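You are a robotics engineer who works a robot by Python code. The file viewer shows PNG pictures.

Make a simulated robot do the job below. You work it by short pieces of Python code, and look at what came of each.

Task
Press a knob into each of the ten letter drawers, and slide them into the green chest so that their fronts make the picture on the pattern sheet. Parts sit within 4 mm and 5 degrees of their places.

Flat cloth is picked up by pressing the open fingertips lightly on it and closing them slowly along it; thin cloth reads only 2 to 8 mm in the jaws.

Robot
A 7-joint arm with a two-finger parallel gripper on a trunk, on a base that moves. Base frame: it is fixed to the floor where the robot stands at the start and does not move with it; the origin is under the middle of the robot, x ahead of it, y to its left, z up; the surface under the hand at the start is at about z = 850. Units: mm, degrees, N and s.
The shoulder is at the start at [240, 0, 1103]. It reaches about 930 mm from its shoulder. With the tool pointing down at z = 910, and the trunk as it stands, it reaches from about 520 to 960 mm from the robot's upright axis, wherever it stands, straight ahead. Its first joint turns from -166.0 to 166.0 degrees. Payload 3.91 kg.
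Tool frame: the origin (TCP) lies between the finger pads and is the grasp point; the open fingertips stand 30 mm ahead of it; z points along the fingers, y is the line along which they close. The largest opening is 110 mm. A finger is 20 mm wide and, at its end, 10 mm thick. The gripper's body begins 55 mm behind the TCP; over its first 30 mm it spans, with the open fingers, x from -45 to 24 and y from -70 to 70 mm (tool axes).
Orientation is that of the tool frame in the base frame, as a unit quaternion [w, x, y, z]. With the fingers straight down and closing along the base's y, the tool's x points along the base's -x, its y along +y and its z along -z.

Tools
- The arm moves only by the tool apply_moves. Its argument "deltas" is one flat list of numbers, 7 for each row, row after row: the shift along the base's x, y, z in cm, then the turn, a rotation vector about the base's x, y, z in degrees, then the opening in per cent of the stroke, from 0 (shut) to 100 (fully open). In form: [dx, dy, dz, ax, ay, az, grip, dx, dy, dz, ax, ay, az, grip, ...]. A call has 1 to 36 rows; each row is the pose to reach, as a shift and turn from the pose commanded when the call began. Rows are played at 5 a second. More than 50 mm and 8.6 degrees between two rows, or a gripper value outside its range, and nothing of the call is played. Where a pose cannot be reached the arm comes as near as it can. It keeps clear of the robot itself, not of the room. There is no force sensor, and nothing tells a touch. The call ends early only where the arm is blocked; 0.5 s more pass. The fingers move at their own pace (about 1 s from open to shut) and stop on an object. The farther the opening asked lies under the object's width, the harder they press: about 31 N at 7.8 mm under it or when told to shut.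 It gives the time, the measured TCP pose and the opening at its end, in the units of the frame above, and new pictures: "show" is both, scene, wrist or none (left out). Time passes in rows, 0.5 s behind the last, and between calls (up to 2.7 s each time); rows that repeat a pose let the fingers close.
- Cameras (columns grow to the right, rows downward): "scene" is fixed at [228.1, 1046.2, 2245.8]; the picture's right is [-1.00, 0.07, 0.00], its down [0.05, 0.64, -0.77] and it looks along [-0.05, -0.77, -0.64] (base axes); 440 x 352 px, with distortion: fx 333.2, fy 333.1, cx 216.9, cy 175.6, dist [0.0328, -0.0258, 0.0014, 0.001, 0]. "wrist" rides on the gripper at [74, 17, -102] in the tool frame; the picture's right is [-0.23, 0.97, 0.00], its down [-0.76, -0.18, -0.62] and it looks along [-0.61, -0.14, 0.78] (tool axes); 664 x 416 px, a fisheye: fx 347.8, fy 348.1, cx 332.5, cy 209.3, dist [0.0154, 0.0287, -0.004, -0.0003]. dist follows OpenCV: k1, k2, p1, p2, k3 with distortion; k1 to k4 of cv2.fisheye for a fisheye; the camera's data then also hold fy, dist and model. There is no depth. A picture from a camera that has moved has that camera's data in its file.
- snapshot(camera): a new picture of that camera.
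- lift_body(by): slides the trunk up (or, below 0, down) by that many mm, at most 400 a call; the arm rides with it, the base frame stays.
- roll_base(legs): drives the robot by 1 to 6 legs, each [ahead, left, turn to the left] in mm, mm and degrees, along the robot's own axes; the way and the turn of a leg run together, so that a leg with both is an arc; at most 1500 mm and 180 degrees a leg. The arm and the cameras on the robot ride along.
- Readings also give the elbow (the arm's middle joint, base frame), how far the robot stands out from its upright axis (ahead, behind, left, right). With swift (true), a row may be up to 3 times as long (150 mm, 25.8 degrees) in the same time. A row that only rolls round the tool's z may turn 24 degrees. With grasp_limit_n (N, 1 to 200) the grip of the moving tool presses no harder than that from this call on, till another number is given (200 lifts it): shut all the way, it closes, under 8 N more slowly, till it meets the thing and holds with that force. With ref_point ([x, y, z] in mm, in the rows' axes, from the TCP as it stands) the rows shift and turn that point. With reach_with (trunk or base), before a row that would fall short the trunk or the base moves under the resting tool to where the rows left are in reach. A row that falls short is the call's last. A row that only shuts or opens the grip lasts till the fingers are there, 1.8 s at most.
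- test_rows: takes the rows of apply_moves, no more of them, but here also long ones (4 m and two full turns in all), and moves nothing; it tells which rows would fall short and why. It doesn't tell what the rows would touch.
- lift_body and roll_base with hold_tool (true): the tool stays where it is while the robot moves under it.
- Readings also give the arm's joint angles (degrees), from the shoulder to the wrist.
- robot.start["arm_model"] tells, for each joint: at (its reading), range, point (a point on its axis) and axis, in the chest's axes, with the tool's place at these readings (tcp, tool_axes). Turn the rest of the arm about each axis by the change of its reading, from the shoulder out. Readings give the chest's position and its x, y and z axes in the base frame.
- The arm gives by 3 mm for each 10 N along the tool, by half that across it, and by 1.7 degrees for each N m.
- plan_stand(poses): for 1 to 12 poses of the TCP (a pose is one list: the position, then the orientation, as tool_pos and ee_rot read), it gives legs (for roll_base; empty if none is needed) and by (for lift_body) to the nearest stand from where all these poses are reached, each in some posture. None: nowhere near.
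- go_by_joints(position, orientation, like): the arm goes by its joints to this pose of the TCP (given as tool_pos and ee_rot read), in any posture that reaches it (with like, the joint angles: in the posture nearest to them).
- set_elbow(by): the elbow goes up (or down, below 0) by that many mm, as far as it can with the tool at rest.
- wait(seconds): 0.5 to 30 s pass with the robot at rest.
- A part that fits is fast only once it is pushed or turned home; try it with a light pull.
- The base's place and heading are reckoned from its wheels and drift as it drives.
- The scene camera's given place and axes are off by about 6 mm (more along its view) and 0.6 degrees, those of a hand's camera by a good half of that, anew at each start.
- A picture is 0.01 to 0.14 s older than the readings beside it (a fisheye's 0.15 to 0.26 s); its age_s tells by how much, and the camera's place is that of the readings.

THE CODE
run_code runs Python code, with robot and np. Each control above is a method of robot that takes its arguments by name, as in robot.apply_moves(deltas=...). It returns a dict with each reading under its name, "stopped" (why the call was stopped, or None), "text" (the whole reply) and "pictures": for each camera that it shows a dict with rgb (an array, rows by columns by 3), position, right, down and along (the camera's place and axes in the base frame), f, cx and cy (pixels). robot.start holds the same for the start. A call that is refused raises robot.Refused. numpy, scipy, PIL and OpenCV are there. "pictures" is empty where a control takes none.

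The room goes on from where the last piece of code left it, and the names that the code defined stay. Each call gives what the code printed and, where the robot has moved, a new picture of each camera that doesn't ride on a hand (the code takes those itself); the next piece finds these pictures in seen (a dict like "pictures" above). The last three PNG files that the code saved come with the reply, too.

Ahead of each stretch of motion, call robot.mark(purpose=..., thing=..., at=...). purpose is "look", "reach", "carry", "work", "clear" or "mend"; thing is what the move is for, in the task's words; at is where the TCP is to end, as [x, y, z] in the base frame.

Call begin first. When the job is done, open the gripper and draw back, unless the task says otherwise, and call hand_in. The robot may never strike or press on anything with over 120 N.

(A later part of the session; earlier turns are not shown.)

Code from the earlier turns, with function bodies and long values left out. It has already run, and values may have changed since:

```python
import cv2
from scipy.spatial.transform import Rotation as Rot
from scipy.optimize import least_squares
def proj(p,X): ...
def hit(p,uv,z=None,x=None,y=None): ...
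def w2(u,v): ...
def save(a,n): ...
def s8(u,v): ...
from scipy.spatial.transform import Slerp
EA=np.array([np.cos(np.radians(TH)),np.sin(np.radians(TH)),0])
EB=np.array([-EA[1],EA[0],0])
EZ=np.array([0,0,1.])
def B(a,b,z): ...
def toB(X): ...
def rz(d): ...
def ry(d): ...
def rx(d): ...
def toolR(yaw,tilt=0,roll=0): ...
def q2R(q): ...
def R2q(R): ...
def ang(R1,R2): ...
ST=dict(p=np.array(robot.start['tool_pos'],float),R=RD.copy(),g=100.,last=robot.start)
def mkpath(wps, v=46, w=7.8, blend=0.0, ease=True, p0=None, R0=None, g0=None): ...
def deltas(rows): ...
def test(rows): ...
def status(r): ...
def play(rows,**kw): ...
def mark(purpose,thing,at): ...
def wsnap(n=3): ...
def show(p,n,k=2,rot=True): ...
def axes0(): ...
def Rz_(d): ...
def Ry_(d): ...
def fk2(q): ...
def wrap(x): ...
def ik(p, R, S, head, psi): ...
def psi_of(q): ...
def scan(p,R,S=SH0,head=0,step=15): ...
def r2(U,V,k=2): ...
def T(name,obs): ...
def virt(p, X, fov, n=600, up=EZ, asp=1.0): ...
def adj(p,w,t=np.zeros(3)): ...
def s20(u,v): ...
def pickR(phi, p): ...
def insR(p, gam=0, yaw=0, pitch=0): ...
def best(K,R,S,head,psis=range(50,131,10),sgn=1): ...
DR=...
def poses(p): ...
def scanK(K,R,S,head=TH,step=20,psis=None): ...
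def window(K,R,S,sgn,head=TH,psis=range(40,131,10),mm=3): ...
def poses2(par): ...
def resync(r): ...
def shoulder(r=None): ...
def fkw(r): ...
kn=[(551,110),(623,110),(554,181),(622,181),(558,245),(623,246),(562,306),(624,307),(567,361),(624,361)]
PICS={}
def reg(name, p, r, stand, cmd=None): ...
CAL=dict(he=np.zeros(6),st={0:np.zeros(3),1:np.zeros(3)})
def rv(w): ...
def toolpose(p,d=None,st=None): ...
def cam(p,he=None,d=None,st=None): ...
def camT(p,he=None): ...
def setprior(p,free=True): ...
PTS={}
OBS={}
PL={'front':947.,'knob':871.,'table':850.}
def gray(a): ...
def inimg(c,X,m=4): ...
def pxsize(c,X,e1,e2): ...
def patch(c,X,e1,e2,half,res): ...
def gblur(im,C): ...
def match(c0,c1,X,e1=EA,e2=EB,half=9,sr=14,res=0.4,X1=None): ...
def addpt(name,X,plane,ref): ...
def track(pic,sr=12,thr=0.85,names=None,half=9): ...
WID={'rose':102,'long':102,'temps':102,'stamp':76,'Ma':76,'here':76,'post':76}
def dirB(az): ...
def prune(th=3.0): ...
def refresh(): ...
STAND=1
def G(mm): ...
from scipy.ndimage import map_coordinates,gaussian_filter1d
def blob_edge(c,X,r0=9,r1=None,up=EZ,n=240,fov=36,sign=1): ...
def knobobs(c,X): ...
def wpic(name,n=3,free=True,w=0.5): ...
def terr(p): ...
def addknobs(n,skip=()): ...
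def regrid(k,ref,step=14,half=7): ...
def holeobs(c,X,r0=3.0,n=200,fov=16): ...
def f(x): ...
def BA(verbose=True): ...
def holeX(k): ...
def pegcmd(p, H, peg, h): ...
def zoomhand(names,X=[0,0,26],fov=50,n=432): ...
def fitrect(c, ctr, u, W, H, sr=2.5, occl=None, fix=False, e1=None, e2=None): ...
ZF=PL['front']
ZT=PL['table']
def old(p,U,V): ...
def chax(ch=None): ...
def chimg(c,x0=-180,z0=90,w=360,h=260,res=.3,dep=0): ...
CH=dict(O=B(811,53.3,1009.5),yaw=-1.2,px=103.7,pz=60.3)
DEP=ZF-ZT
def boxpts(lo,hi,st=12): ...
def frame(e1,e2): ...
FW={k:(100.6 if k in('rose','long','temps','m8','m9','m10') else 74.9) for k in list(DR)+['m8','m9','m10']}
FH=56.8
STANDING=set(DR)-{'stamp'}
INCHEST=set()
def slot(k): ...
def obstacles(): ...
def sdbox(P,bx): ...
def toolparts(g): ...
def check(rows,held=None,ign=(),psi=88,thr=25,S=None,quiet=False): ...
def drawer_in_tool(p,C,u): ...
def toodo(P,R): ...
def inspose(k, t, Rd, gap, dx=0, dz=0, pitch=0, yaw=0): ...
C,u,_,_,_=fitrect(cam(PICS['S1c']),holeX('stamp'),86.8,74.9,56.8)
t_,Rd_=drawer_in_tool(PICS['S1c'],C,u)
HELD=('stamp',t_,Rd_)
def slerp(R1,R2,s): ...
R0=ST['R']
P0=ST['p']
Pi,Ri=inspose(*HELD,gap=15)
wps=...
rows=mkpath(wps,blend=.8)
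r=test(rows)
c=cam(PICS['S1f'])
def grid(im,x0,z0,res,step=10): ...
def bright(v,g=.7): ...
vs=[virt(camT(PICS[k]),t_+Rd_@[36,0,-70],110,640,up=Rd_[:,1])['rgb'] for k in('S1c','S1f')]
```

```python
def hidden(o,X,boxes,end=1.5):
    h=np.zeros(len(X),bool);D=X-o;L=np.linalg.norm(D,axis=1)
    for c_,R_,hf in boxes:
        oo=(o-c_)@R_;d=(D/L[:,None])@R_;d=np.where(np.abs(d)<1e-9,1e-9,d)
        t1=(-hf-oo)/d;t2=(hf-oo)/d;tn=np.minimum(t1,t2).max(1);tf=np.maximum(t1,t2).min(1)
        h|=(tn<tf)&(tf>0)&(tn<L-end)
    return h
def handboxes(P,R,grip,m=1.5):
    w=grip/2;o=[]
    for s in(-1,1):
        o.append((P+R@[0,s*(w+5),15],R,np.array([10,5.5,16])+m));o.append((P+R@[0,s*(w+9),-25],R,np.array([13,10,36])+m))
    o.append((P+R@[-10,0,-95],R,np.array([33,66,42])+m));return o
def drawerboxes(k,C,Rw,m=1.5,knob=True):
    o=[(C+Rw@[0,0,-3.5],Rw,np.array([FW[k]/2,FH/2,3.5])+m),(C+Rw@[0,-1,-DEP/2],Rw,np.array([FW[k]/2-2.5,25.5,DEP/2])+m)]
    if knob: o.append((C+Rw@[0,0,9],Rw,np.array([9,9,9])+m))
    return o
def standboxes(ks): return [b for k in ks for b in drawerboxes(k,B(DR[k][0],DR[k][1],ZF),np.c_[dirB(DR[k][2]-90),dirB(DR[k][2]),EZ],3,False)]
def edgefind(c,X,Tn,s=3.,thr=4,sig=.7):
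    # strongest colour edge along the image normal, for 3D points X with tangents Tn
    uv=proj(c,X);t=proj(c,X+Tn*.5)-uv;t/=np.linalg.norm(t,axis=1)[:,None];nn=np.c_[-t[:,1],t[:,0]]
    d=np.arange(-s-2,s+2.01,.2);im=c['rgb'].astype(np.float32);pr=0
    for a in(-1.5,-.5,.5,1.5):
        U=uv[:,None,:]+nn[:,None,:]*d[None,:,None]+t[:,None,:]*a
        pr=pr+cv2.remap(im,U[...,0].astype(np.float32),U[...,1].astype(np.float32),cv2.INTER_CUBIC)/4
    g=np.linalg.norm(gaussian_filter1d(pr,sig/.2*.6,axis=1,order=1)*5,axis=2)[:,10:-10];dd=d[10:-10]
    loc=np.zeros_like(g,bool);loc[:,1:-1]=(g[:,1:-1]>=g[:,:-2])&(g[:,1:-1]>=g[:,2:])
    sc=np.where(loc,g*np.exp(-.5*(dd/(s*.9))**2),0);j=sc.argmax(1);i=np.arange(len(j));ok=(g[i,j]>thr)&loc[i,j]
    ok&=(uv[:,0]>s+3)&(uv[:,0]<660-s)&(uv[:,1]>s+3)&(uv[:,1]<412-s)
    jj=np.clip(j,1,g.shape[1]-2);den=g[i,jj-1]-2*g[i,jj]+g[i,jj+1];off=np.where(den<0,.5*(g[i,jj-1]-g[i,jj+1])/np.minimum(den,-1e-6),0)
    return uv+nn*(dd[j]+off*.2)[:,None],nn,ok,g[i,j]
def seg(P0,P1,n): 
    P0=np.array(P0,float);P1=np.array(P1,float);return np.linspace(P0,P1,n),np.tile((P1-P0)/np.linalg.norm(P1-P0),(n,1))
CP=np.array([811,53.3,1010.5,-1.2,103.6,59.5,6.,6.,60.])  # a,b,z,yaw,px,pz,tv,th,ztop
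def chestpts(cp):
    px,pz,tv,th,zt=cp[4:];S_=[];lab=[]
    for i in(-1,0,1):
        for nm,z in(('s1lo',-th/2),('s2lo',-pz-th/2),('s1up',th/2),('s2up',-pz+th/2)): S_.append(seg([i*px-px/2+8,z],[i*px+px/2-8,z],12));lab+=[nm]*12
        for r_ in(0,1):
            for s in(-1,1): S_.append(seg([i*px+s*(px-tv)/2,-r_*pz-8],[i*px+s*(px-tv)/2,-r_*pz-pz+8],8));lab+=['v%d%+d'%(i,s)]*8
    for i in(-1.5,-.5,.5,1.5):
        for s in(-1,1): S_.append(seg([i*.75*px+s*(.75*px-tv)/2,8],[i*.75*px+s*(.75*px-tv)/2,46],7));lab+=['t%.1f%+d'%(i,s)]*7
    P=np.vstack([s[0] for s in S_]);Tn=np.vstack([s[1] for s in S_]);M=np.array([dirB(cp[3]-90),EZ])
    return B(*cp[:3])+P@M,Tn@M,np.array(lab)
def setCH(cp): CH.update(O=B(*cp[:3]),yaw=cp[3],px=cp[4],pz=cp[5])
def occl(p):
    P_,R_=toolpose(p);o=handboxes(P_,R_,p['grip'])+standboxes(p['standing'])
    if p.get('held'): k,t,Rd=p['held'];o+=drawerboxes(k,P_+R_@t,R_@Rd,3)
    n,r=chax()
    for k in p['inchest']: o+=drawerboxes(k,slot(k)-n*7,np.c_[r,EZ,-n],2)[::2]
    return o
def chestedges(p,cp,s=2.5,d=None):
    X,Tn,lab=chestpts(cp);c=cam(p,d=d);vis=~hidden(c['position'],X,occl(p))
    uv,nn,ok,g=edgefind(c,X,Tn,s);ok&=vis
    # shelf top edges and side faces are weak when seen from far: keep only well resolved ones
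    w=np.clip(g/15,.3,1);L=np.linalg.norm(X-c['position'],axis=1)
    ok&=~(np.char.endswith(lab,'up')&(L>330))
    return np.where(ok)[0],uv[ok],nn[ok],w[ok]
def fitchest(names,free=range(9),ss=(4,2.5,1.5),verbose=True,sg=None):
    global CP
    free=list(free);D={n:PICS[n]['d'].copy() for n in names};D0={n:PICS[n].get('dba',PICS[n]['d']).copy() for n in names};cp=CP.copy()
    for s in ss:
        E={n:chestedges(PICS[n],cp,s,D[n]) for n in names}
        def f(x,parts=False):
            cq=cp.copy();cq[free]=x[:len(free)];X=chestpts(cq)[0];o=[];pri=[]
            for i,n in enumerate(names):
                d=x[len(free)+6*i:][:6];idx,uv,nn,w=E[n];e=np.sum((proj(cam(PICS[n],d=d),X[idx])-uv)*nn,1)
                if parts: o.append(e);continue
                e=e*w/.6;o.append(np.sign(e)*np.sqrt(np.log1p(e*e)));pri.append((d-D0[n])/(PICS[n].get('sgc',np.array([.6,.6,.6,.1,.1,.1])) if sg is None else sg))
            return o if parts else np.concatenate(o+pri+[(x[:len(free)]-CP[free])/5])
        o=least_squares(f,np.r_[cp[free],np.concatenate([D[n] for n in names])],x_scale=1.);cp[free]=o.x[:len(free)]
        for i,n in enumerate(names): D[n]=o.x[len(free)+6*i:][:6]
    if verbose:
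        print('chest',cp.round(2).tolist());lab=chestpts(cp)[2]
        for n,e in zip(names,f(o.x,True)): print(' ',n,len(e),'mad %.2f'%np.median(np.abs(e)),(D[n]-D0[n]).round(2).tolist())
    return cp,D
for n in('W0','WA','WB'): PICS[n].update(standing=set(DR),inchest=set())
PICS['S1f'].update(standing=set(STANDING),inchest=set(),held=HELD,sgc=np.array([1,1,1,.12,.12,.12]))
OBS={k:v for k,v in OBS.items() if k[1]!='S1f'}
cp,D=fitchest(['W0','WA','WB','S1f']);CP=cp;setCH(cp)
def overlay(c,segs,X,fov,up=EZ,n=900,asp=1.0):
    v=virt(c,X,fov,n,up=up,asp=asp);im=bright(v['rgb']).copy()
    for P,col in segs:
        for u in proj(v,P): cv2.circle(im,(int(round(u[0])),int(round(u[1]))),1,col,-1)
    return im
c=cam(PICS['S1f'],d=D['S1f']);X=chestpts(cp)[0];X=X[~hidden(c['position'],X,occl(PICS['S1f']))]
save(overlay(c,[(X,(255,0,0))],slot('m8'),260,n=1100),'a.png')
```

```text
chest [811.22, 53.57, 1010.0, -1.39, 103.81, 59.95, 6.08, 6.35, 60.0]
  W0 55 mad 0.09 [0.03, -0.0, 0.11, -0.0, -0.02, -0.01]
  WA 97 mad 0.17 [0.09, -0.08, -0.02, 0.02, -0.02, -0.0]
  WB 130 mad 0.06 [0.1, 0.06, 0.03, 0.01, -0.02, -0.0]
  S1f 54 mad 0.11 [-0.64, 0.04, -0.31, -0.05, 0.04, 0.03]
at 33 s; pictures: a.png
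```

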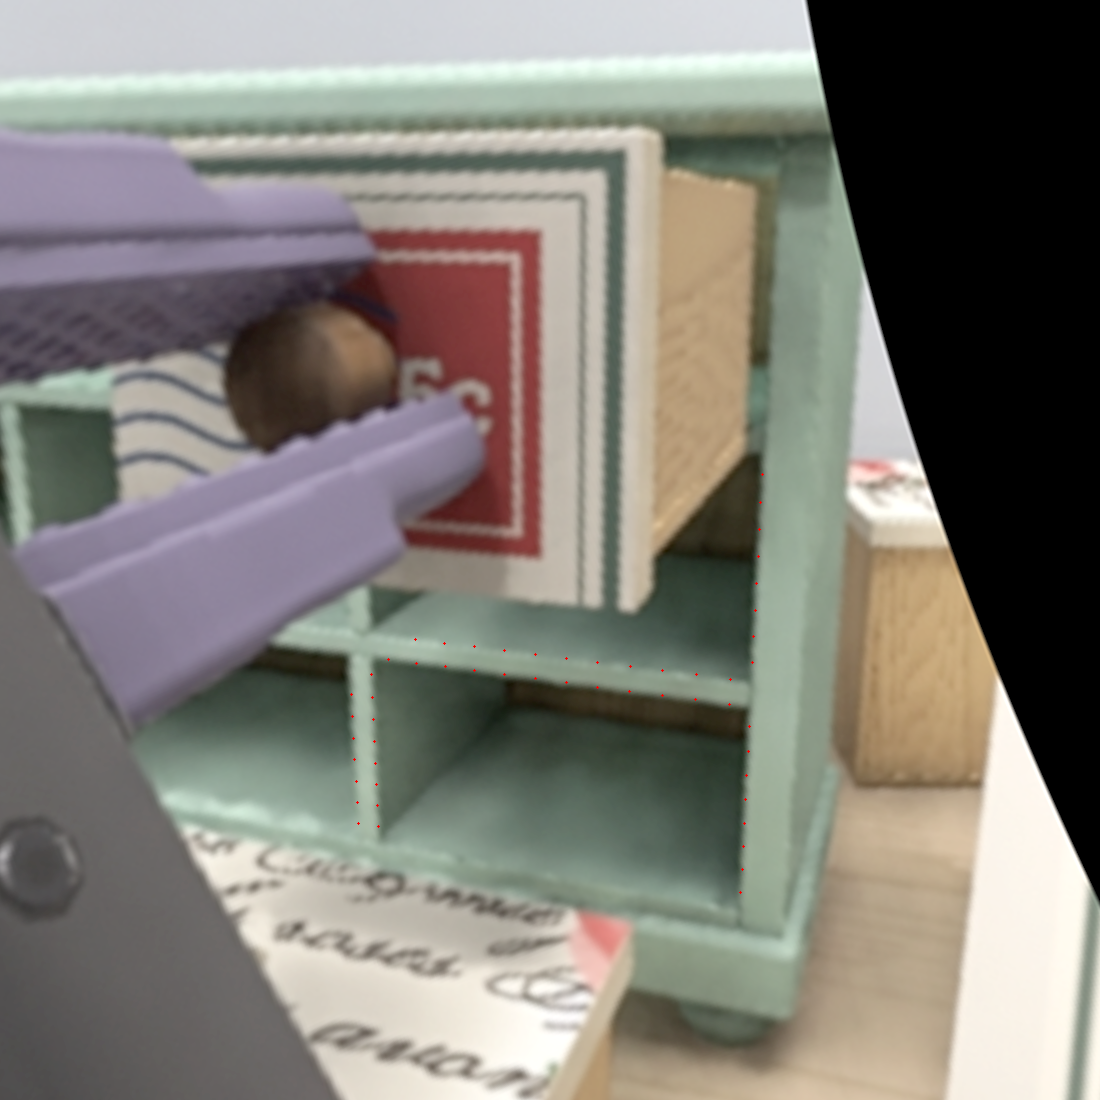

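```python
PICS['S1f']['d']=D['S1f']
BP=np.array([2.8,24.5,26.5,7.])  # side inset, top, bottom, plate thickness
def drawerpts(k,bp=None):
    bp=BP if bp is None else bp;W=FW[k]/2;H=FH/2;w=W-bp[0];S_=[];lab=[]
    def add(nm,a,b,n): S_.append(seg(a,b,n));lab.extend([nm]*n)
    for s in(-1,1):
        add('fh%+d'%s,[-W+3,s*H,0],[W-3,s*H,0],24);add('fv%+d'%s,[s*W,-H+3,0],[s*W,H-3,0],16)
        add('lt%+d'%s,[s*w,bp[1],-20],[s*w,bp[1],-DEP+6],14);add('lb%+d'%s,[s*w,-bp[2],-20],[s*w,-bp[2],-DEP+6],14)
        add('bv%+d'%s,[s*w,-bp[2]+4,-DEP],[s*w,bp[1]-4,-DEP],14)
    add('bt',[-w+4,bp[1],-DEP],[w-4,bp[1],-DEP],20);add('bb',[-w+4,-bp[2],-DEP],[w-4,-bp[2],-DEP],20)
    return np.vstack([s[0] for s in S_]),np.vstack([s[1] for s in S_]),np.array(lab)
def draweredges(c,k,C,Rw,boxes,s,bp=None):
    bp=BP if bp is None else bp
    P,Tn,lab=drawerpts(k,bp);X=C+P@Rw.T;o=(c['position']-C)@Rw;w=FW[k]/2-bp[0]
    own=[(C+Rw@[0,0,-bp[3]/2],Rw,np.array([FW[k]/2+1,FH/2+1,bp[3]/2+.5])),(C+Rw@[0,0,9],Rw,np.array([10,10,9]))]
    fr=np.char.startswith(lab,'f');vis=~hidden(c['position'],X,boxes+own[1:]);vis[~fr]&=~hidden(c['position'],X[~fr],own[:1])
    R_,L_,T_,B_=o[0]>w+2,o[0]<-w-2,o[1]>bp[1]+2,o[1]<-bp[2]-2
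    sil={'lt+1':R_!=T_,'lt-1':L_!=T_,'lb+1':R_!=B_,'lb-1':L_!=B_,'bv+1':R_,'bv-1':L_,'bt':T_,'bb':B_}
    vis&=np.array([sil.get(l,True) for l in lab])
    uv,nn,ok,g=edgefind(c,X,Tn@Rw.T,s,thr=5);ok&=vis
    return np.where(ok)[0],uv[ok],nn[ok],np.clip(g[ok]/15,.3,1)
def Rst(u): return np.c_[dirB(u-90),dirB(u),EZ]
items=[('S1a','stamp'),('S1b','stamp'),('S1c','stamp'),('W1','stamp'),('S1a','Ma'),('S1b','Ma'),('S1c','Ma'),('S1a','rose'),('K1a','rose'),('W1','rose')]
ks=['stamp','Ma','rose'];DR['stamp']=(583.65,46.7,86.8)
x=np.r_[BP[:3],np.concatenate([DR[k] for k in ks]),FW['stamp'],FW['rose'],FH]
for s in(4,2.5,1.5):
    E=[]
    for n,k in items:
        p=PICS[n];a,b,u=x[3+3*ks.index(k):][:3];P_,R_=toolpose(p)
        E.append(draweredges(cam(p),k,B(a,b,ZF),Rst(u),handboxes(P_,R_,p['grip'])+standboxes({'stamp','Ma','rose','long'}-{k}),s,np.r_[x[:3],7]))
    def f(y,parts=False):
        global FH
        o=[];FW['stamp']=FW['Ma']=y[-3];FW['rose']=y[-2];FH=y[-1]
        for (n,k),(idx,uv,nn,w) in zip(items,E):
            a,b,u=y[3+3*ks.index(k):][:3];X=B(a,b,ZF)+drawerpts(k,np.r_[y[:3],7])[0][idx]@Rst(u).T
            e=np.sum((proj(cam(PICS[n]),X)-uv)*nn,1);o.append(e if parts else np.sign(e)*np.sqrt(np.log1p((e*w/.4)**2)))
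        return o if parts else np.concatenate(o)
    x=least_squares(f,x).x
print(x.round(2).tolist())
for (n,k),e,ed in zip(items,f(x,True),E):
    lab=drawerpts(k)[2][ed[0]];print(n,k,{str(l):(int((lab==l).sum()),round(float(np.median(e[lab==l])),2)) for l in np.unique(lab)})
```

```text
[2.48, 24.42, 26.49, 583.49, 46.65, 86.98, 579.11, -75.19, 72.22, 624.04, 149.74, 100.06, 75.29, 72.95, 56.8]
S1a stamp {'bv+1': (14, 0.0), 'fh+1': (18, -0.02), 'fh-1': (10, -0.08), 'fv+1': (16, -0.05), 'fv-1': (1, 1.2), 'lb+1': (13, -0.0), 'lt+1': (12, 1.07)}
S1b stamp {'bv+1': (14, 0.04), 'fh+1': (17, -0.17), 'fh-1': (7, -0.01), 'fv+1': (16, -0.0), 'fv-1': (1, -0.49), 'lb+1': (13, -0.01), 'lt+1': (6, 0.61)}
S1c stamp {'bv+1': (14, 0.16), 'fh+1': (15, -0.09), 'fh-1': (7, 0.09), 'fv+1': (16, 0.02), 'fv-1': (2, -0.42), 'lb+1': (13, 0.06), 'lt+1': (7, 0.97)}
W1 stamp {'bt': (5, 0.21), 'bv+1': (9, 0.07), 'fh+1': (12, 0.6), 'fh-1': (10, -0.26), 'fv+1': (16, -0.11), 'lb+1': (4, 0.03)}
S1a Ma {'bt': (20, 0.05), 'fh+1': (24, 0.11), 'fh-1': (7, -0.3), 'fv+1': (16, -0.07), 'fv-1': (6, -0.12), 'lt+1': (14, -0.08), 'lt-1': (14, -0.02)}
S1b Ma {'bt': (20, -0.11), 'fh+1': (21, 0.07), 'fh-1': (1, -0.59), 'fv+1': (16, 0.04), 'lt+1': (14, 0.01), 'lt-1': (14, 0.03)}
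S1c Ma {'bt': (20, -0.24), 'fh+1': (16, 0.01), 'fv+1': (14, 0.02), 'lt+1': (14, 0.02), 'lt-1': (13, 0.07)}
S1a rose {'bb': (7, 0.01), 'fh+1': (9, 0.16), 'fh-1': (12, 0.03), 'fv-1': (16, -0.05), 'lb-1': (2, -0.05)}
K1a rose {'bt': (18, -0.22), 'bv+1': (4, 0.15), 'fh-1': (1, 0.08), 'lb+1': (2, -0.59), 'lt-1': (1, 1.04)}
W1 rose {'bt': (14, 0.7), 'fh+1': (18, -1.37), 'fh-1': (24, 0.06), 'fv-1': (12, 0.13), 'lt-1': (2, 0.83)}
at 33 s; pictures: none, as the robot has not moved
```

```python
for k in FW: FW[k]=101.1 if WID[k]>90 else 75.1
FH=56.9;BP=np.array([2.5,24.45,26.5,7.]);DR['Ma']=(579.1,-75.2,72.2)
def fitheld(p,held,ss=(4,2.2,1.4),verbose=True):
    k,t0,R0=held;ct=camT(p);hb=handboxes(np.zeros(3),np.eye(3),p['grip']);piv=t0+R0@[0,0,13];P=drawerpts(k)[0];x=np.zeros(6)
    def pose(x): R=rv(x[3:]);return piv+R@(t0-piv)+x[:3],R@R0
    for s in ss:
        t,R=pose(x);idx,uv,nn,w=draweredges(ct,k,t,R,hb,s)
        def f(y,parts=False):
            t,R=pose(y);e=np.sum((proj(ct,t+P[idx]@R.T)-uv)*nn,1)
            return e if parts else np.r_[np.sign(e)*np.sqrt(np.log1p((e*w/.5)**2)),y/[.5,.3,.3,1,2,1]]
        x=least_squares(f,x).x
    if verbose:
        e=f(x,True);lab=drawerpts(k)[2][idx];print('held change',x.round(2).tolist(),{str(l):(int((lab==l).sum()),round(float(np.median(e[lab==l])),2)) for l in np.unique(lab)})
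    return (k,*pose(x))
def relslot(p,held):
    k,t,Rd=held;P_,R_=toolpose(p);n,r=chax();M=np.c_[r,EZ,-n];C=P_+R_@t;Rw=R_@Rd
    back=(C-Rw[:,2]*DEP-slot(k))@M;fr=(C-slot(k))@M
    print('back (right,up,out)',back.round(2).tolist(),'front',fr.round(2).tolist(),'rot(pitch,yaw,roll)',np.degrees(Rot.from_matrix(M.T@Rw).as_rotvec()).round(2).tolist());return back,fr
H0=fitheld(PICS['S1c'],HELD);H1=fitheld(PICS['S1e'],H0);H2=fitheld(PICS['S1f'],H0)
relslot(PICS['S1f'],H2)
def viewheld(p,held,name='a.png',fov=200):
    k,t,Rd=held;P_,R_=toolpose(p);C=P_+R_@t;Rw=R_@Rd;c=cam(p);X=C+drawerpts(k)[0]@Rw.T;Xc=chestpts(CP)[0]
    own=[(C+Rw@[0,0,-3.5],Rw,np.array([FW[k]/2-.5,FH/2-.5,3]))]
    save(overlay(c,[(X[~hidden(c['position'],X,own+handboxes(P_,R_,p['grip'],0))],(0,0,255)),(Xc[~hidden(c['position'],Xc,occl(p))],(255,0,0))],C-Rw[:,2]*60,fov,n=1100,asp=.75),name)
viewheld(PICS['S1f'],H2)
```

```text
held change [-0.19, 0.15, 0.08, 0.27, 0.17, -0.26] {'bv+1': (14, 0.17), 'fh+1': (15, -0.12), 'fh-1': (7, 0.15), 'fv+1': (16, 0.08), 'fv-1': (2, -0.04), 'lb+1': (13, -0.27), 'lt+1': (12, 0.84)}
held change [-0.14, 0.23, 0.08, 0.27, 0.73, 0.39] {'bv+1': (6, -0.31), 'fh+1': (14, -0.2), 'fh-1': (7, 0.06), 'fv+1': (16, -0.01), 'fv-1': (2, 0.89), 'lb+1': (13, 0.05), 'lt+1': (9, 0.0)}
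held change [0.38, -0.03, -0.3, -0.0, -1.02, -0.03] {'bv+1': (14, 0.11), 'fh+1': (15, 0.06), 'fh-1': (7, -0.21), 'fv+1': (16, 0.03), 'fv-1': (2, -0.34), 'lb+1': (8, -1.34), 'lt+1': (13, 0.18)}
back (right,up,out) [-0.95, -2.66, 14.72] front [1.1, -2.12, 118.63] rot(pitch,yaw,roll) [-0.3, 1.13, 0.25]
at 33 s; pictures: a.png
```

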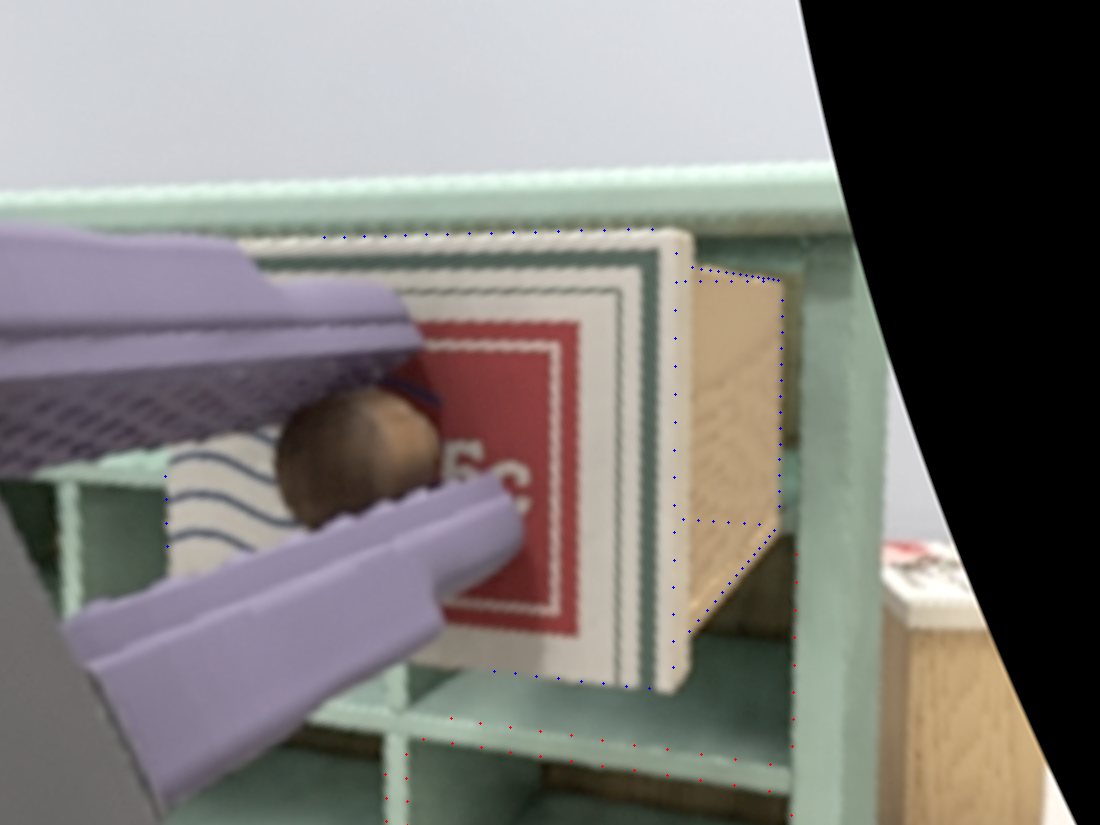

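```python
def corr(p,Pd,Rd):
    # command that should give true pose (Pd,Rd), given the tracking error seen in picture p
    P_,R_=toodo(*toolpose(p));return Pd-(P_-p['raw']['cmd']),(R_@p['raw']['Rcmd'].T).T@Rd
def chestpic(name,held,free=True):
    p=wpic(name,free=free);p.update(standing=set(STANDING),inchest=set(INCHEST),held=held,sgc=np.array([.6,.6,.6,.08,.08,.08]))
    _,D=fitchest([name],free=[],ss=(3,1.8));p['d']=D[name];return p
HELD=H2
Pc,Rc=corr(PICS['S1f'],*inspose(*HELD,gap=3.5,dz=1.0));print(toB(Pc-ST['p']))
mark('carry','stamp drawer into the top right opening',inspose(*HELD,gap=-97)[0])
play(mkpath([(Pc,Rc,0,6)]))
p=chestpic('S1g',HELD);status(ST['last']);HELD=fitheld(p,HELD);relslot(p,HELD);viewheld(p,HELD)
```

```text
[11.2  1.5  2.9]
t 33.8 tcpB [ 668.7  -60.5 1042.9] err [ 2.2  1.  -0.9] rot err [0.  0.1 0.2] grip 16.6 q [61.1, 63.5, -106.0, 138.9, -27.8, -81.4, -41.2] elbB [ 366.2 -401.3  995.5] chest z 1166.6  
chest [811.22, 53.57, 1010.0, -1.39, 103.81, 59.95, 6.08, 6.35, 60.0]
  S1g 58 mad 0.17 [-0.54, -0.71, -0.52, -0.06, 0.05, -0.01]
t 34.3 tcpB [ 668.7  -60.5 1042.9] err [ 2.2  1.  -0.9] rot err [0.  0.1 0.2] grip 16.6 q [61.1, 63.5, -106.0, 138.9, -27.8, -81.4, -41.2] elbB [ 366.2 -401.3  995.5] chest z 1166.6  
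held change [0.04, 0.14, -0.29, 0.04, 0.0, -0.14] {'bv+1': (14, 0.17), 'fh+1': (15, 0.04), 'fh-1': (7, -0.12), 'fv+1': (15, 0.12), 'fv-1': (2, -0.27), 'lb+1': (13, -1.13), 'lt+1': (13, 0.2)}
back (right,up,out) [-0.29, 1.79, 3.45] front [-0.09, 1.75, 107.39] rot(pitch,yaw,roll) [0.02, 0.11, 0.29]
at 34 s; pictures: scene, a.png
```

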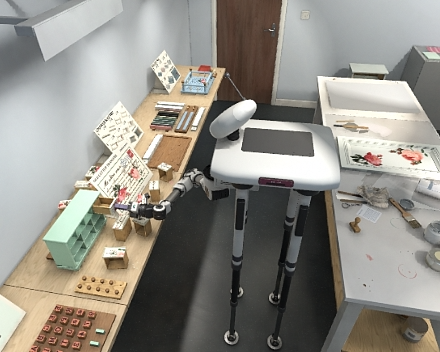

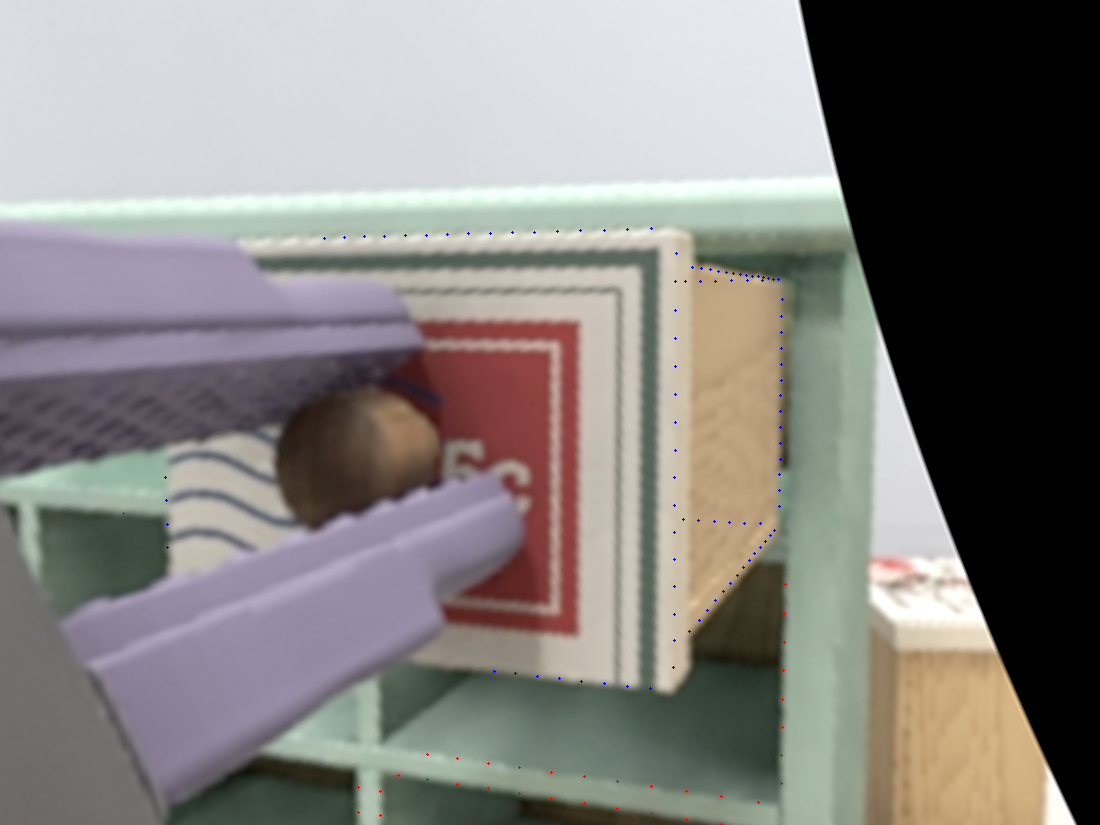

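```python
pg=PICS['S1g']
def goin(p,held,gap,dz=1.0,v=4,dx=0,ease=False):
    Pc,Rc=corr(p,*inspose(*held,gap=gap,dz=dz,dx=dx));return mkpath([(Pc,Rc,0,v)],ease=ease)
def lag(r,p):
    # how far the hand stays behind its command, beyond what it did in picture p (right, up, behind)
    n,rr=chax();st=CAL['st'][STAND];e=Rz_(st[2])@((np.array(r['tool_pos'])-ST['p'])-(p['raw']['read']-p['raw']['cmd']));return np.array([e@rr,e[2],-e@n])
mark('work','slide the stamp drawer into the chest',inspose(*HELD,gap=-97)[0])
r=play(goin(pg,HELD,-9,dz=1.3));l=lag(r,pg);print(l)
if l[2]<2.5:
    r=play(goin(pg,HELD,-94,dz=.3,v=18,ease=True));print(lag(r,pg))
p=chestpic('S1h',HELD,free=False);status(ST['last']);relslot(p,HELD);show(p,'a.png',rot=False)
```

```text
t 35.5 tcpB [ 678.6  -61.5 1044.3] err [-0.3  0.3  1. ] rot err [-0.2  0.2  0.3] grip 16.6 q [60.3, 63.6, -104.9, 137.1, -27.1, -80.2, -41.0] elbB [ 371.3 -398.9  998.7] chest z 1166.5  
[0.8 1.9 2.5]
chest [811.22, 53.57, 1010.0, -1.39, 103.81, 59.95, 6.08, 6.35, 60.0]
  S1h 57 mad 0.11 [-0.41, -0.73, -0.22, -0.06, 0.03, -0.01]
t 36.0 tcpB [ 678.4  -61.5 1044.2] err [-0.5  0.3  0.9] rot err [-0.2  0.2  0.3] grip 16.6 q [60.3, 63.5, -104.9, 137.1, -27.1, -80.2, -41.0] elbB [ 371.3 -398.9  998.7] chest z 1166.5  
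back (right,up,out) [-0.66, 1.82, -7.77] front [-0.41, 1.77, 96.17] rot(pitch,yaw,roll) [0.02, 0.13, 0.24]
at 36 s; pictures: scene, a.png
```

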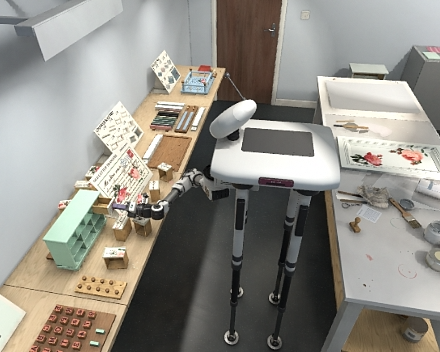

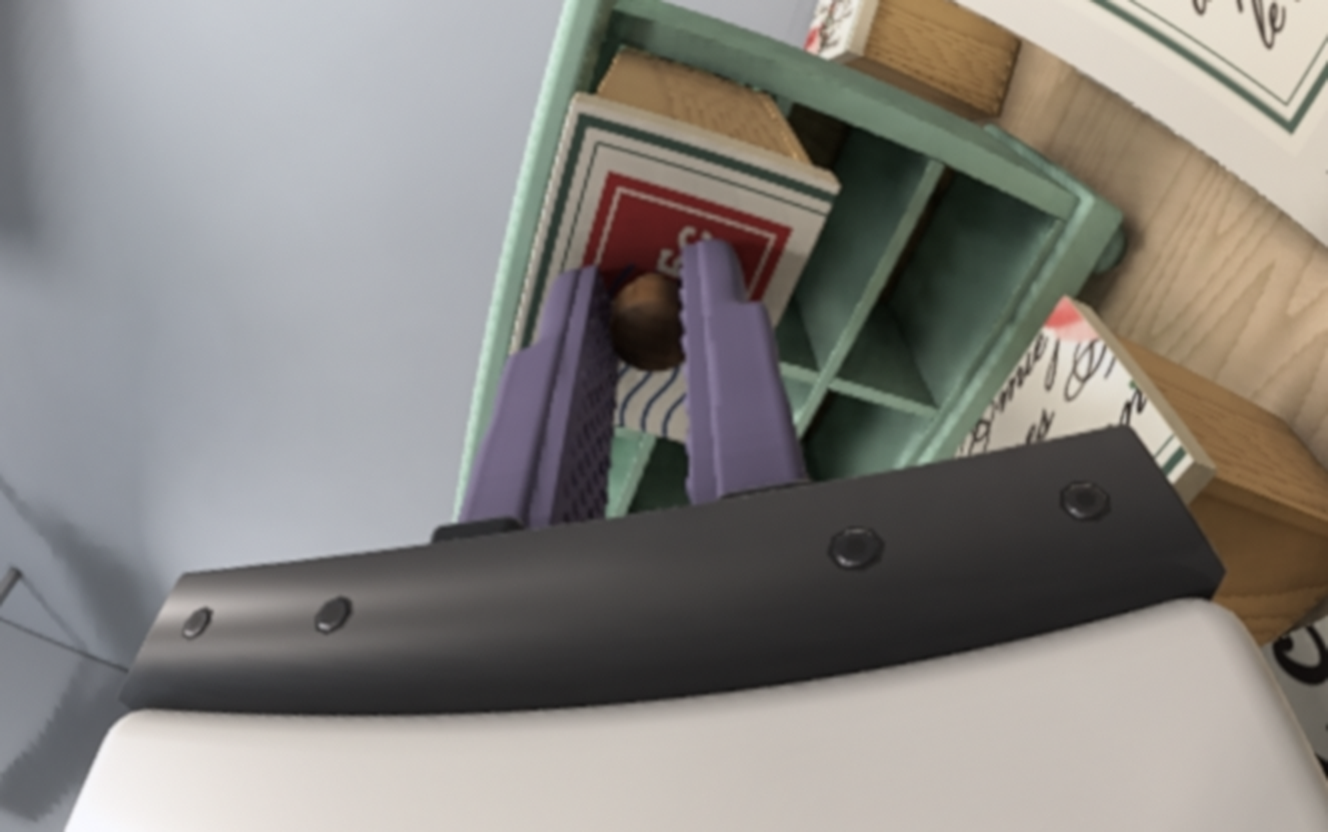

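```python
pg=PICS['S1h']
rows=goin(pg,HELD,-92,dz=.2,v=20,ease=True)
Pc,Rc=corr(pg,*inspose(*HELD,gap=-98.5,dz=0));rows+=mkpath([(Pc,Rc,0,4)],ease=False,p0=rows[-1][0],R0=rows[-1][1],g0=0)
check(rows,None,thr=15)
r=play(rows);print(lag(r,pg))
p=chestpic('S1i',HELD,free=False);status(ST['last']);H3=fitheld(p,HELD);relslot(p,H3);show(p,'a.png',rot=False)
save(grid(bright(chimg(cam(p),40,85,150,130,.15)),40,85,.15),'b.png')
```

```text
8 rows; near: {('body', 'Ma'): (12, 1), ('body', 'long'): (11, 5), ('fingers', 'chest'): (2, 7)} 
 q min [  49.   83. -111.  122.  -20.  -89.  -21.] max [  53.   84. -107.  136.  -17.  -77.  -20.]
t 37.9 tcpB [ 767.4  -63.7 1043.1] err [-2.2  0.7  1.6] rot err [-0.1  0.   0.2] grip 16.6 q [53.6, 64.7, -97.6, 121.9, -23.3, -71.1, -38.1] elbB [ 402.6 -378.3 1014.6] chest z 1170.3  
[-0.3  0.7  1.8]
chest [811.22, 53.57, 1010.0, -1.39, 103.81, 59.95, 6.08, 6.35, 60.0]
  S1i 22 mad 0.17 [-0.17, 0.52, -0.27, -0.01, 0.01, 0.0]
t 38.4 tcpB [ 767.4  -63.7 1043. ] err [-2.2  0.7  1.5] rot err [-0.1  0.   0.2] grip 16.6 q [53.7, 64.7, -97.7, 121.9, -23.3, -71.1, -38.1] elbB [ 402.6 -378.3 1014.6] chest z 1170.3  
held change [0.18, -0.06, -0.15, 0.37, -1.34, -0.01] {'bv+1': (6, 0.36), 'fh+1': (15, 0.05), 'fh-1': (7, -0.11), 'fv+1': (16, -0.02), 'lb+1': (3, 0.39), 'lt+1': (1, -0.37)}
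back (right,up,out) [-3.34, 0.64, -96.28] front [-1.24, 1.07, 7.64] rot(pitch,yaw,roll) [-0.24, 1.16, -0.22]
at 38 s; pictures: scene, a.png, b.png
```

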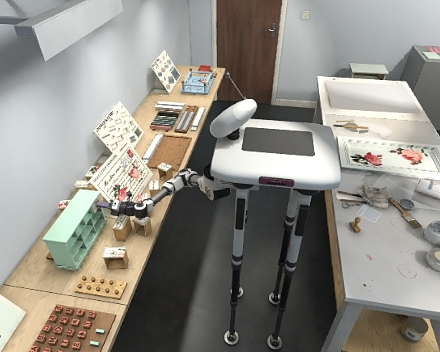

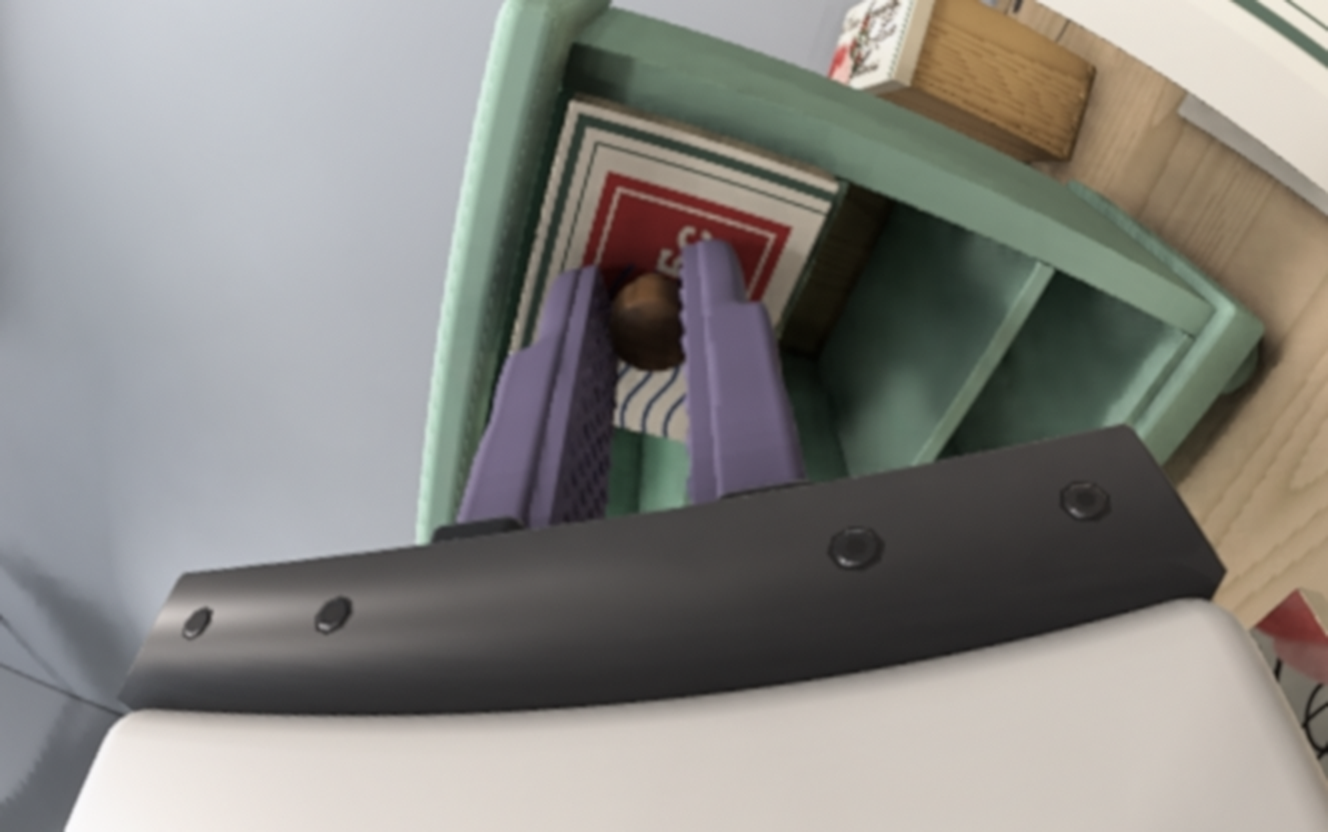

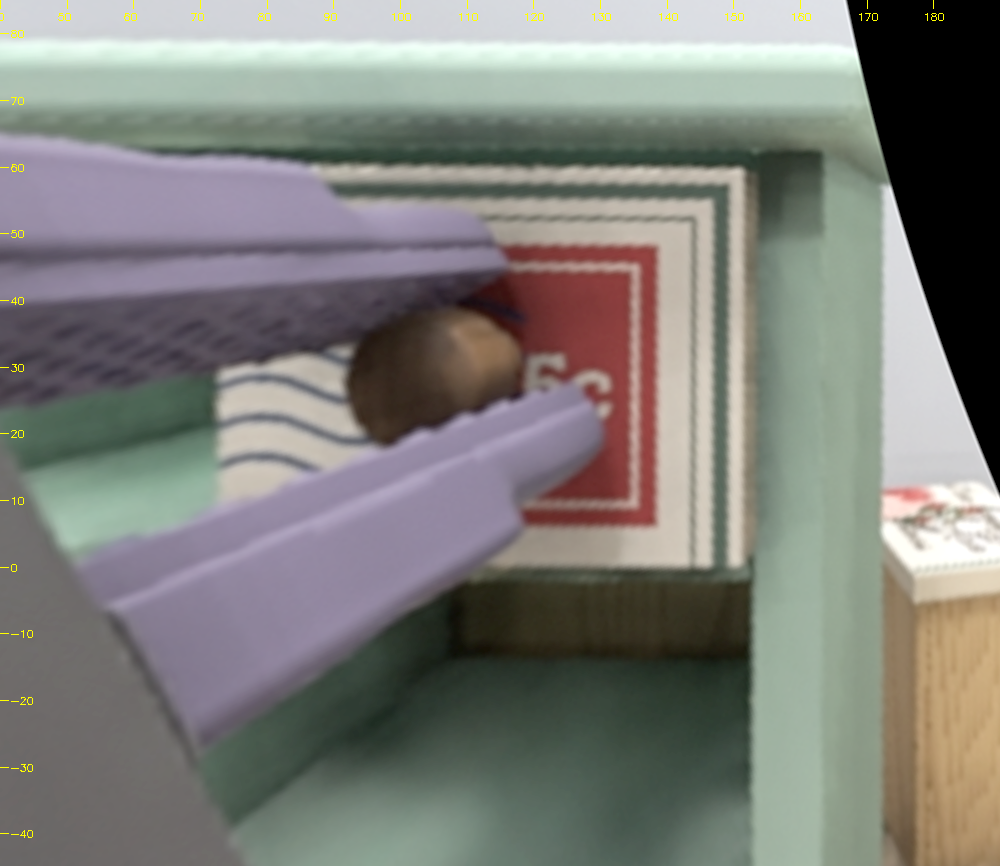

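```python
from scipy.spatial import ConvexHull
KP=np.array([5.3,0, 7.3,6., 9.0,12., 8.2,15.])  # rings (r,h)
AN=np.linspace(0,2*np.pi,48,endpoint=False)
def ringpts(kp): return np.vstack([np.c_[r*np.cos(AN),r*np.sin(AN),np.full(48,h)] for r,h in kp.reshape(-1,2)])
def axframe(a):
    a=a/np.linalg.norm(a);e=np.cross(a,[0.3,1,0.1]);e/=np.linalg.norm(e);return np.c_[e,np.cross(a,e),a]
def knobsil(c,base,ax,kp,s,boxes=(),n=48):
    X=base+ringpts(kp)@axframe(ax).T;uv=proj(c,X);v=ConvexHull(uv).vertices;v=np.r_[v,v[0]]
    L=np.r_[0,np.cumsum(np.linalg.norm(np.diff(uv[v],axis=0),axis=1))];ss=np.linspace(0,L[-1],n,endpoint=False)
    I=lambda s_:np.stack([np.interp(s_%L[-1],L,X[v,i]) for i in range(3)],1)
    P=I(ss);Tn=I(ss+1)-I(ss-1);Tn/=np.linalg.norm(Tn,axis=1)[:,None]
    e,nn,ok,g=edgefind(c,P,Tn,s,thr=5);ctr=uv.mean(0);nn=nn*np.sign(np.sum((e-ctr)*nn,1))[:,None]
    if len(boxes): ok&=~hidden(c['position'],P+(P-X.mean(0))*.12,boxes,end=-12)
    return e[ok],nn[ok],np.clip(g[ok]/15,.3,1)
def silres(c,base,ax,kp,E):
    uv=proj(c,base+ringpts(kp)@axframe(ax).T);e,nn,w=E;return (uv@nn.T).max(0)-np.sum(e*nn,1)
views=[('K1b',0),('K1b',1),('K1b',2),('K1b',3),('K1a',0),('K1a',1),('K1a',2),('S1a',1),('WA',2),('WA',4),('WA',5),('WA',6),('WA',7),('WA',8),('WA',9),('W1',0),('W1',1)]
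KX={i:np.r_[PTS['knob%d'%i]['X'][:2],PL['tray']] for i in range(10)}
for i in range(4,10): KX[i]=np.r_[hit(cam(PICS['W0']),OBS.get(('knob%d'%i,'W0'),(w2(*kn[i]),))[0],z=PL['knob'])[0][:2],PL['tray']]
x=np.r_[np.delete(KP,1),np.zeros(2*len(views))]
def unp(x): return np.insert(x[:7],1,0)
for s in(3,2,1.5):
    bs=lambda x,j:KX[views[j][1]]+[x[7+2*j],x[8+2*j],0]
    E=[knobsil(cam(PICS[n]),bs(x,j),EZ,unp(x),s,handboxes(*toolpose(PICS[n]),PICS[n]['grip'])) for j,(n,i) in enumerate(views)]
    cs=[cam(PICS[n]) for n,i in views]
    def f(y,parts=False):
        o=[silres(cs[j],bs(y,j),EZ,unp(y),E[j]) for j in range(len(views))]
        if parts: return o
        e=np.concatenate([a*E[j][2] for j,a in enumerate(o)])/.4
        return np.r_[np.sign(e)*np.sqrt(np.log1p(e*e)),y[7:]/np.repeat([.25 if i<4 and n!='WA' else 1. for n,i in views],2),(y[:7]-np.delete(KP,1))/2]
    x=least_squares(f,x).x
print(unp(x).round(2).tolist())
for j,e in enumerate(f(x,True)): print(views[j],len(e),'%.2f'%np.median(np.abs(e)),x[7+2*j:9+2*j].round(2).tolist())
KP=unp(x)
def knobheld(p,base0,ax0,ss=(5,2.5,1.5),tilt=1.5,verbose=True):
    # knob in the tool frame: shift across its axis and a small tilt about the closing line
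    ct=camT(p);hb=handboxes(np.zeros(3),np.eye(3),p['grip'],.3);e1=np.cross([0,1.,0],ax0);x=np.zeros(3)
    def pose(x):
        ax=rv([0,x[2],0])@ax0;return base0+12*ax0+e1*x[0]+np.array([0,x[1],0])-12*ax,ax
    for s in ss:
        E=knobsil(ct,*pose(x),KP,s,hb,72)
        def f(y):
            e=silres(ct,*pose(y),KP,E)*E[2]/.5;return np.r_[np.sign(e)*np.sqrt(np.log1p(e*e)),y[0]/2,(base0[1]+y[1]-KY)/.25,y[2]/tilt*2]
        x=least_squares(f,x).x
    if verbose: print('knob in hand',pose(x)[0].round(2).tolist(),'tilt %.1f'%x[2],len(E[0]),'mad %.2f'%np.median(np.abs(silres(ct,*pose(x),KP,E))))
    return pose(x)
KY=-0.25
for n in('K1c','S1a','S1b','S1c','S1e'): knobheld(PICS[n],np.array([-3.,-.3,34.3]),np.array([0,0,-1.]))
print(H0[1])
```

```text
[5.59, 0.0, 8.09, 6.35, 8.88, 8.77, 8.9, 16.02]
('K1b', 0) 48 0.19 [0.19, 0.0]
('K1b', 1) 27 0.20 [0.09, -0.11]
('K1b', 2) 48 0.10 [0.22, 0.09]
('K1b', 3) 43 0.11 [0.27, -0.14]
('K1a', 0) 48 0.08 [0.25, 0.01]
('K1a', 1) 48 0.09 [0.2, -0.11]
('K1a', 2) 48 0.07 [0.26, 0.07]
('S1a', 1) 48 0.15 [0.13, 0.19]
('WA', 2) 39 0.10 [0.25, -0.01]
('WA', 4) 48 0.11 [0.15, -0.14]
('WA', 5) 48 0.15 [0.4, -0.06]
('WA', 6) 48 0.08 [0.48, -0.25]
('WA', 7) 48 0.16 [1.35, -0.45]
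('WA', 8) 22 0.09 [1.67, -1.25]
('WA', 9) 48 0.12 [2.58, -0.32]
('W1', 0) 48 0.07 [0.23, -0.02]
('W1', 1) 48 0.09 [0.19, -0.08]
knob in hand [-2.84, -0.42, 34.3] tilt 1.1 22 mad 0.37
knob in hand [-3.22, -0.51, 34.3] tilt 0.8 22 mad 0.49
knob in hand [-3.14, -0.36, 34.3] tilt 0.2 20 mad 0.19
knob in hand [-3.17, -0.44, 34.3] tilt -0.3 19 mad 0.34
knob in hand [-3.26, -0.45, 34.3] tilt -0.3 19 mad 0.43
[-3.1 -0.4 34.4]
at 38 s; pictures: none, as the robot has not moved
```

```python
def knobloc(p,i,ss=(5,2.5,1.5)):
    c=cam(p);hb=handboxes(*toolpose(p),p['grip']);x=KX[i][:2].copy()
    for s in ss:
        E=knobsil(c,np.r_[x,PL['tray']],EZ,KP,s,hb)
        if len(E[0])<20: return None,9
        def f(y):
            e=silres(c,np.r_[y,PL['tray']],EZ,KP,E)*E[2]/.4;return np.sign(e)*np.sqrt(np.log1p(e*e))
        x=least_squares(f,x).x
    return np.r_[x,PL['tray']],np.median(np.abs(silres(c,np.r_[x,PL['tray']],EZ,KP,E)))
def knobpose(Kb,R,h=0,zt=22.3):  # tool pose with the knob's head between the pads
    return toodo(Kb+[0,0,12+h]-R@[0,KY*0,zt],R)
def run(rows,held=None,purpose=None,thing=None,ign=(),minc=5,psi=95,**kw):
    w=check(rows,held,ign=ign,psi=psi,thr=20)
    bad={k:v for k,v in w.items() if v[0]<minc}
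    if bad: raise RuntimeError('too near %s'%bad)
    if len(rows)<=36:
        r=robot.test_rows(deltas=deltas(rows))
        if 'short' in r['text']: raise RuntimeError(r['text'])
    if purpose: mark(purpose,thing,rows[-1][0])
    return play(rows,**kw)
def chain(rows,wps,**kw): return rows+mkpath(wps,p0=rows[-1][0],R0=rows[-1][1],g0=rows[-1][2],**kw)
def release(thing):
    mark('clear',thing,ST['p']-chax()[0]*30);return [(ST['p'].copy(),ST['R'],G(30))]
INCHEST.add('stamp');HELD=None
R0=ST['R'];P0=ST['p'];n_,r_=chax()
Rk=pickR(12,0);Pk,_=knobpose(KX[4],Rk,36)
rows=release('stamp drawer')
rows=chain(rows,[(P0-n_*30,R0,G(32),25),(P0-n_*75+B(0,50,25),slerp(R0,Rk,.15),G(36)),(B(660,200,1060),slerp(R0,Rk,.8),G(36)),(Pk+B(0,-5,65),Rk,G(36)),(Pk,Rk,G(36),35)],blend=.8)
check(rows,psi=100);test(rows);
```

```text
20 rows; near: {('fingers', 'chest'): (2, 0), ('fingers', 'knob_stamp'): (3, 1), ('body', 'long'): (11, 0), ('body', 'Ma'): (17, 2), ('fingers', 'tray'): (21, 19)} 
 q min [  -5.   73. -103.   70.  -21.  -97. -118.] max [ 53.  88. -77. 135.  83. -74. -30.]
every row is in reach
at 38 s; pictures: scene
```

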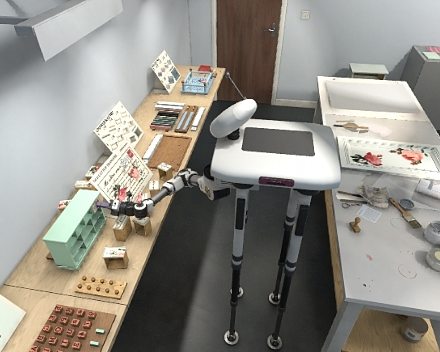

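```python
def letgo(thing,back=40,name=None):
    n_,r_=chax();P0=ST['p'].copy();mark('clear',thing,P0-n_*back)
    play(chain([(P0,ST['R'],G(30))],[(P0-n_*back,None,G(34),30)]))
    if name:
        p=chestpic(name,None);return p
p=letgo('stamp drawer',name='S1j');save(grid(bright(chimg(cam(p),0,85,190,160,.2)),0,85,.2),'b.png')
R0=ST['R'];P0=ST['p']
rows=mkpath([(P0-n_*35+B(0,50,25),slerp(R0,Rk,.18),G(36)),(B(660,200,1060),slerp(R0,Rk,.8),G(36)),(Pk+B(0,-5,65),Rk,G(36)),(Pk,Rk,G(36),35)],blend=.8)
run(rows,None,'reach','knob')
p=wpic('K2a');show(p,'a.png',rot=False)
for i in range(1,10):
    if inimg(cam(p),[KX[i]],25): X,e=knobloc(p,i);print(i,None if X is None else (toB(X),toB(X-KX[i])),e)
```

```text
t 40.2 tcpB [ 731.8  -61.7 1043.8] err [2.2 1.7 2.3] rot err [-0.1 -0.2  0. ] grip 33.3 q [56.6, 63.6, -100.4, 128.2, -25.1, -74.7, -39.4] elbB [ 388.1 -383.2 1003.4] chest z 1169.4  
chest [811.22, 53.57, 1010.0, -1.39, 103.81, 59.95, 6.08, 6.35, 60.0]
  S1j 41 mad 0.17 [-0.9, 0.05, -1.15, -0.02, 0.06, 0.01]
18 rows; near: {('body', 'Ma'): (16, 0), ('body', 'long'): (14, 0)} 
 q min [  -4.   78. -106.   70.  -19.  -94. -117.] max [ 53.  92. -80. 135.  87. -79. -28.]
t 44.7 tcpB [667.1 261.  934.6] err [ 1.3 -0.   0.2] rot err [0.2 0.1 0.1] grip 35.7 q [-4.3, 83.2, -85.0, 70.0, 82.1, -92.1, -117.8] elbB [ 536.4  -76.  1129.8] chest z 1169.4  
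1 None 9
2 (array([621.8, 262.2, 864.1]), array([1. , 0.3, 0. ])) 0.13269322148659057
3 None 9
4 (array([666.7, 261. , 864.1]), array([ 0.8, -0. ,  0. ])) 0.12270721306523313
5 (array([667.6, 302.8, 864.1]), array([0.9, 0.1, 0. ])) 0.15430680153612286
6 (array([711.4, 259.9, 864.1]), array([ 1. , -0.1,  0. ])) 0.1098065031860358
7 (array([712.4, 301.8, 864.1]), array([ 1.9, -0.2,  0. ])) 0.07227819882548658
at 45 s; pictures: scene, b.png, a.png
```

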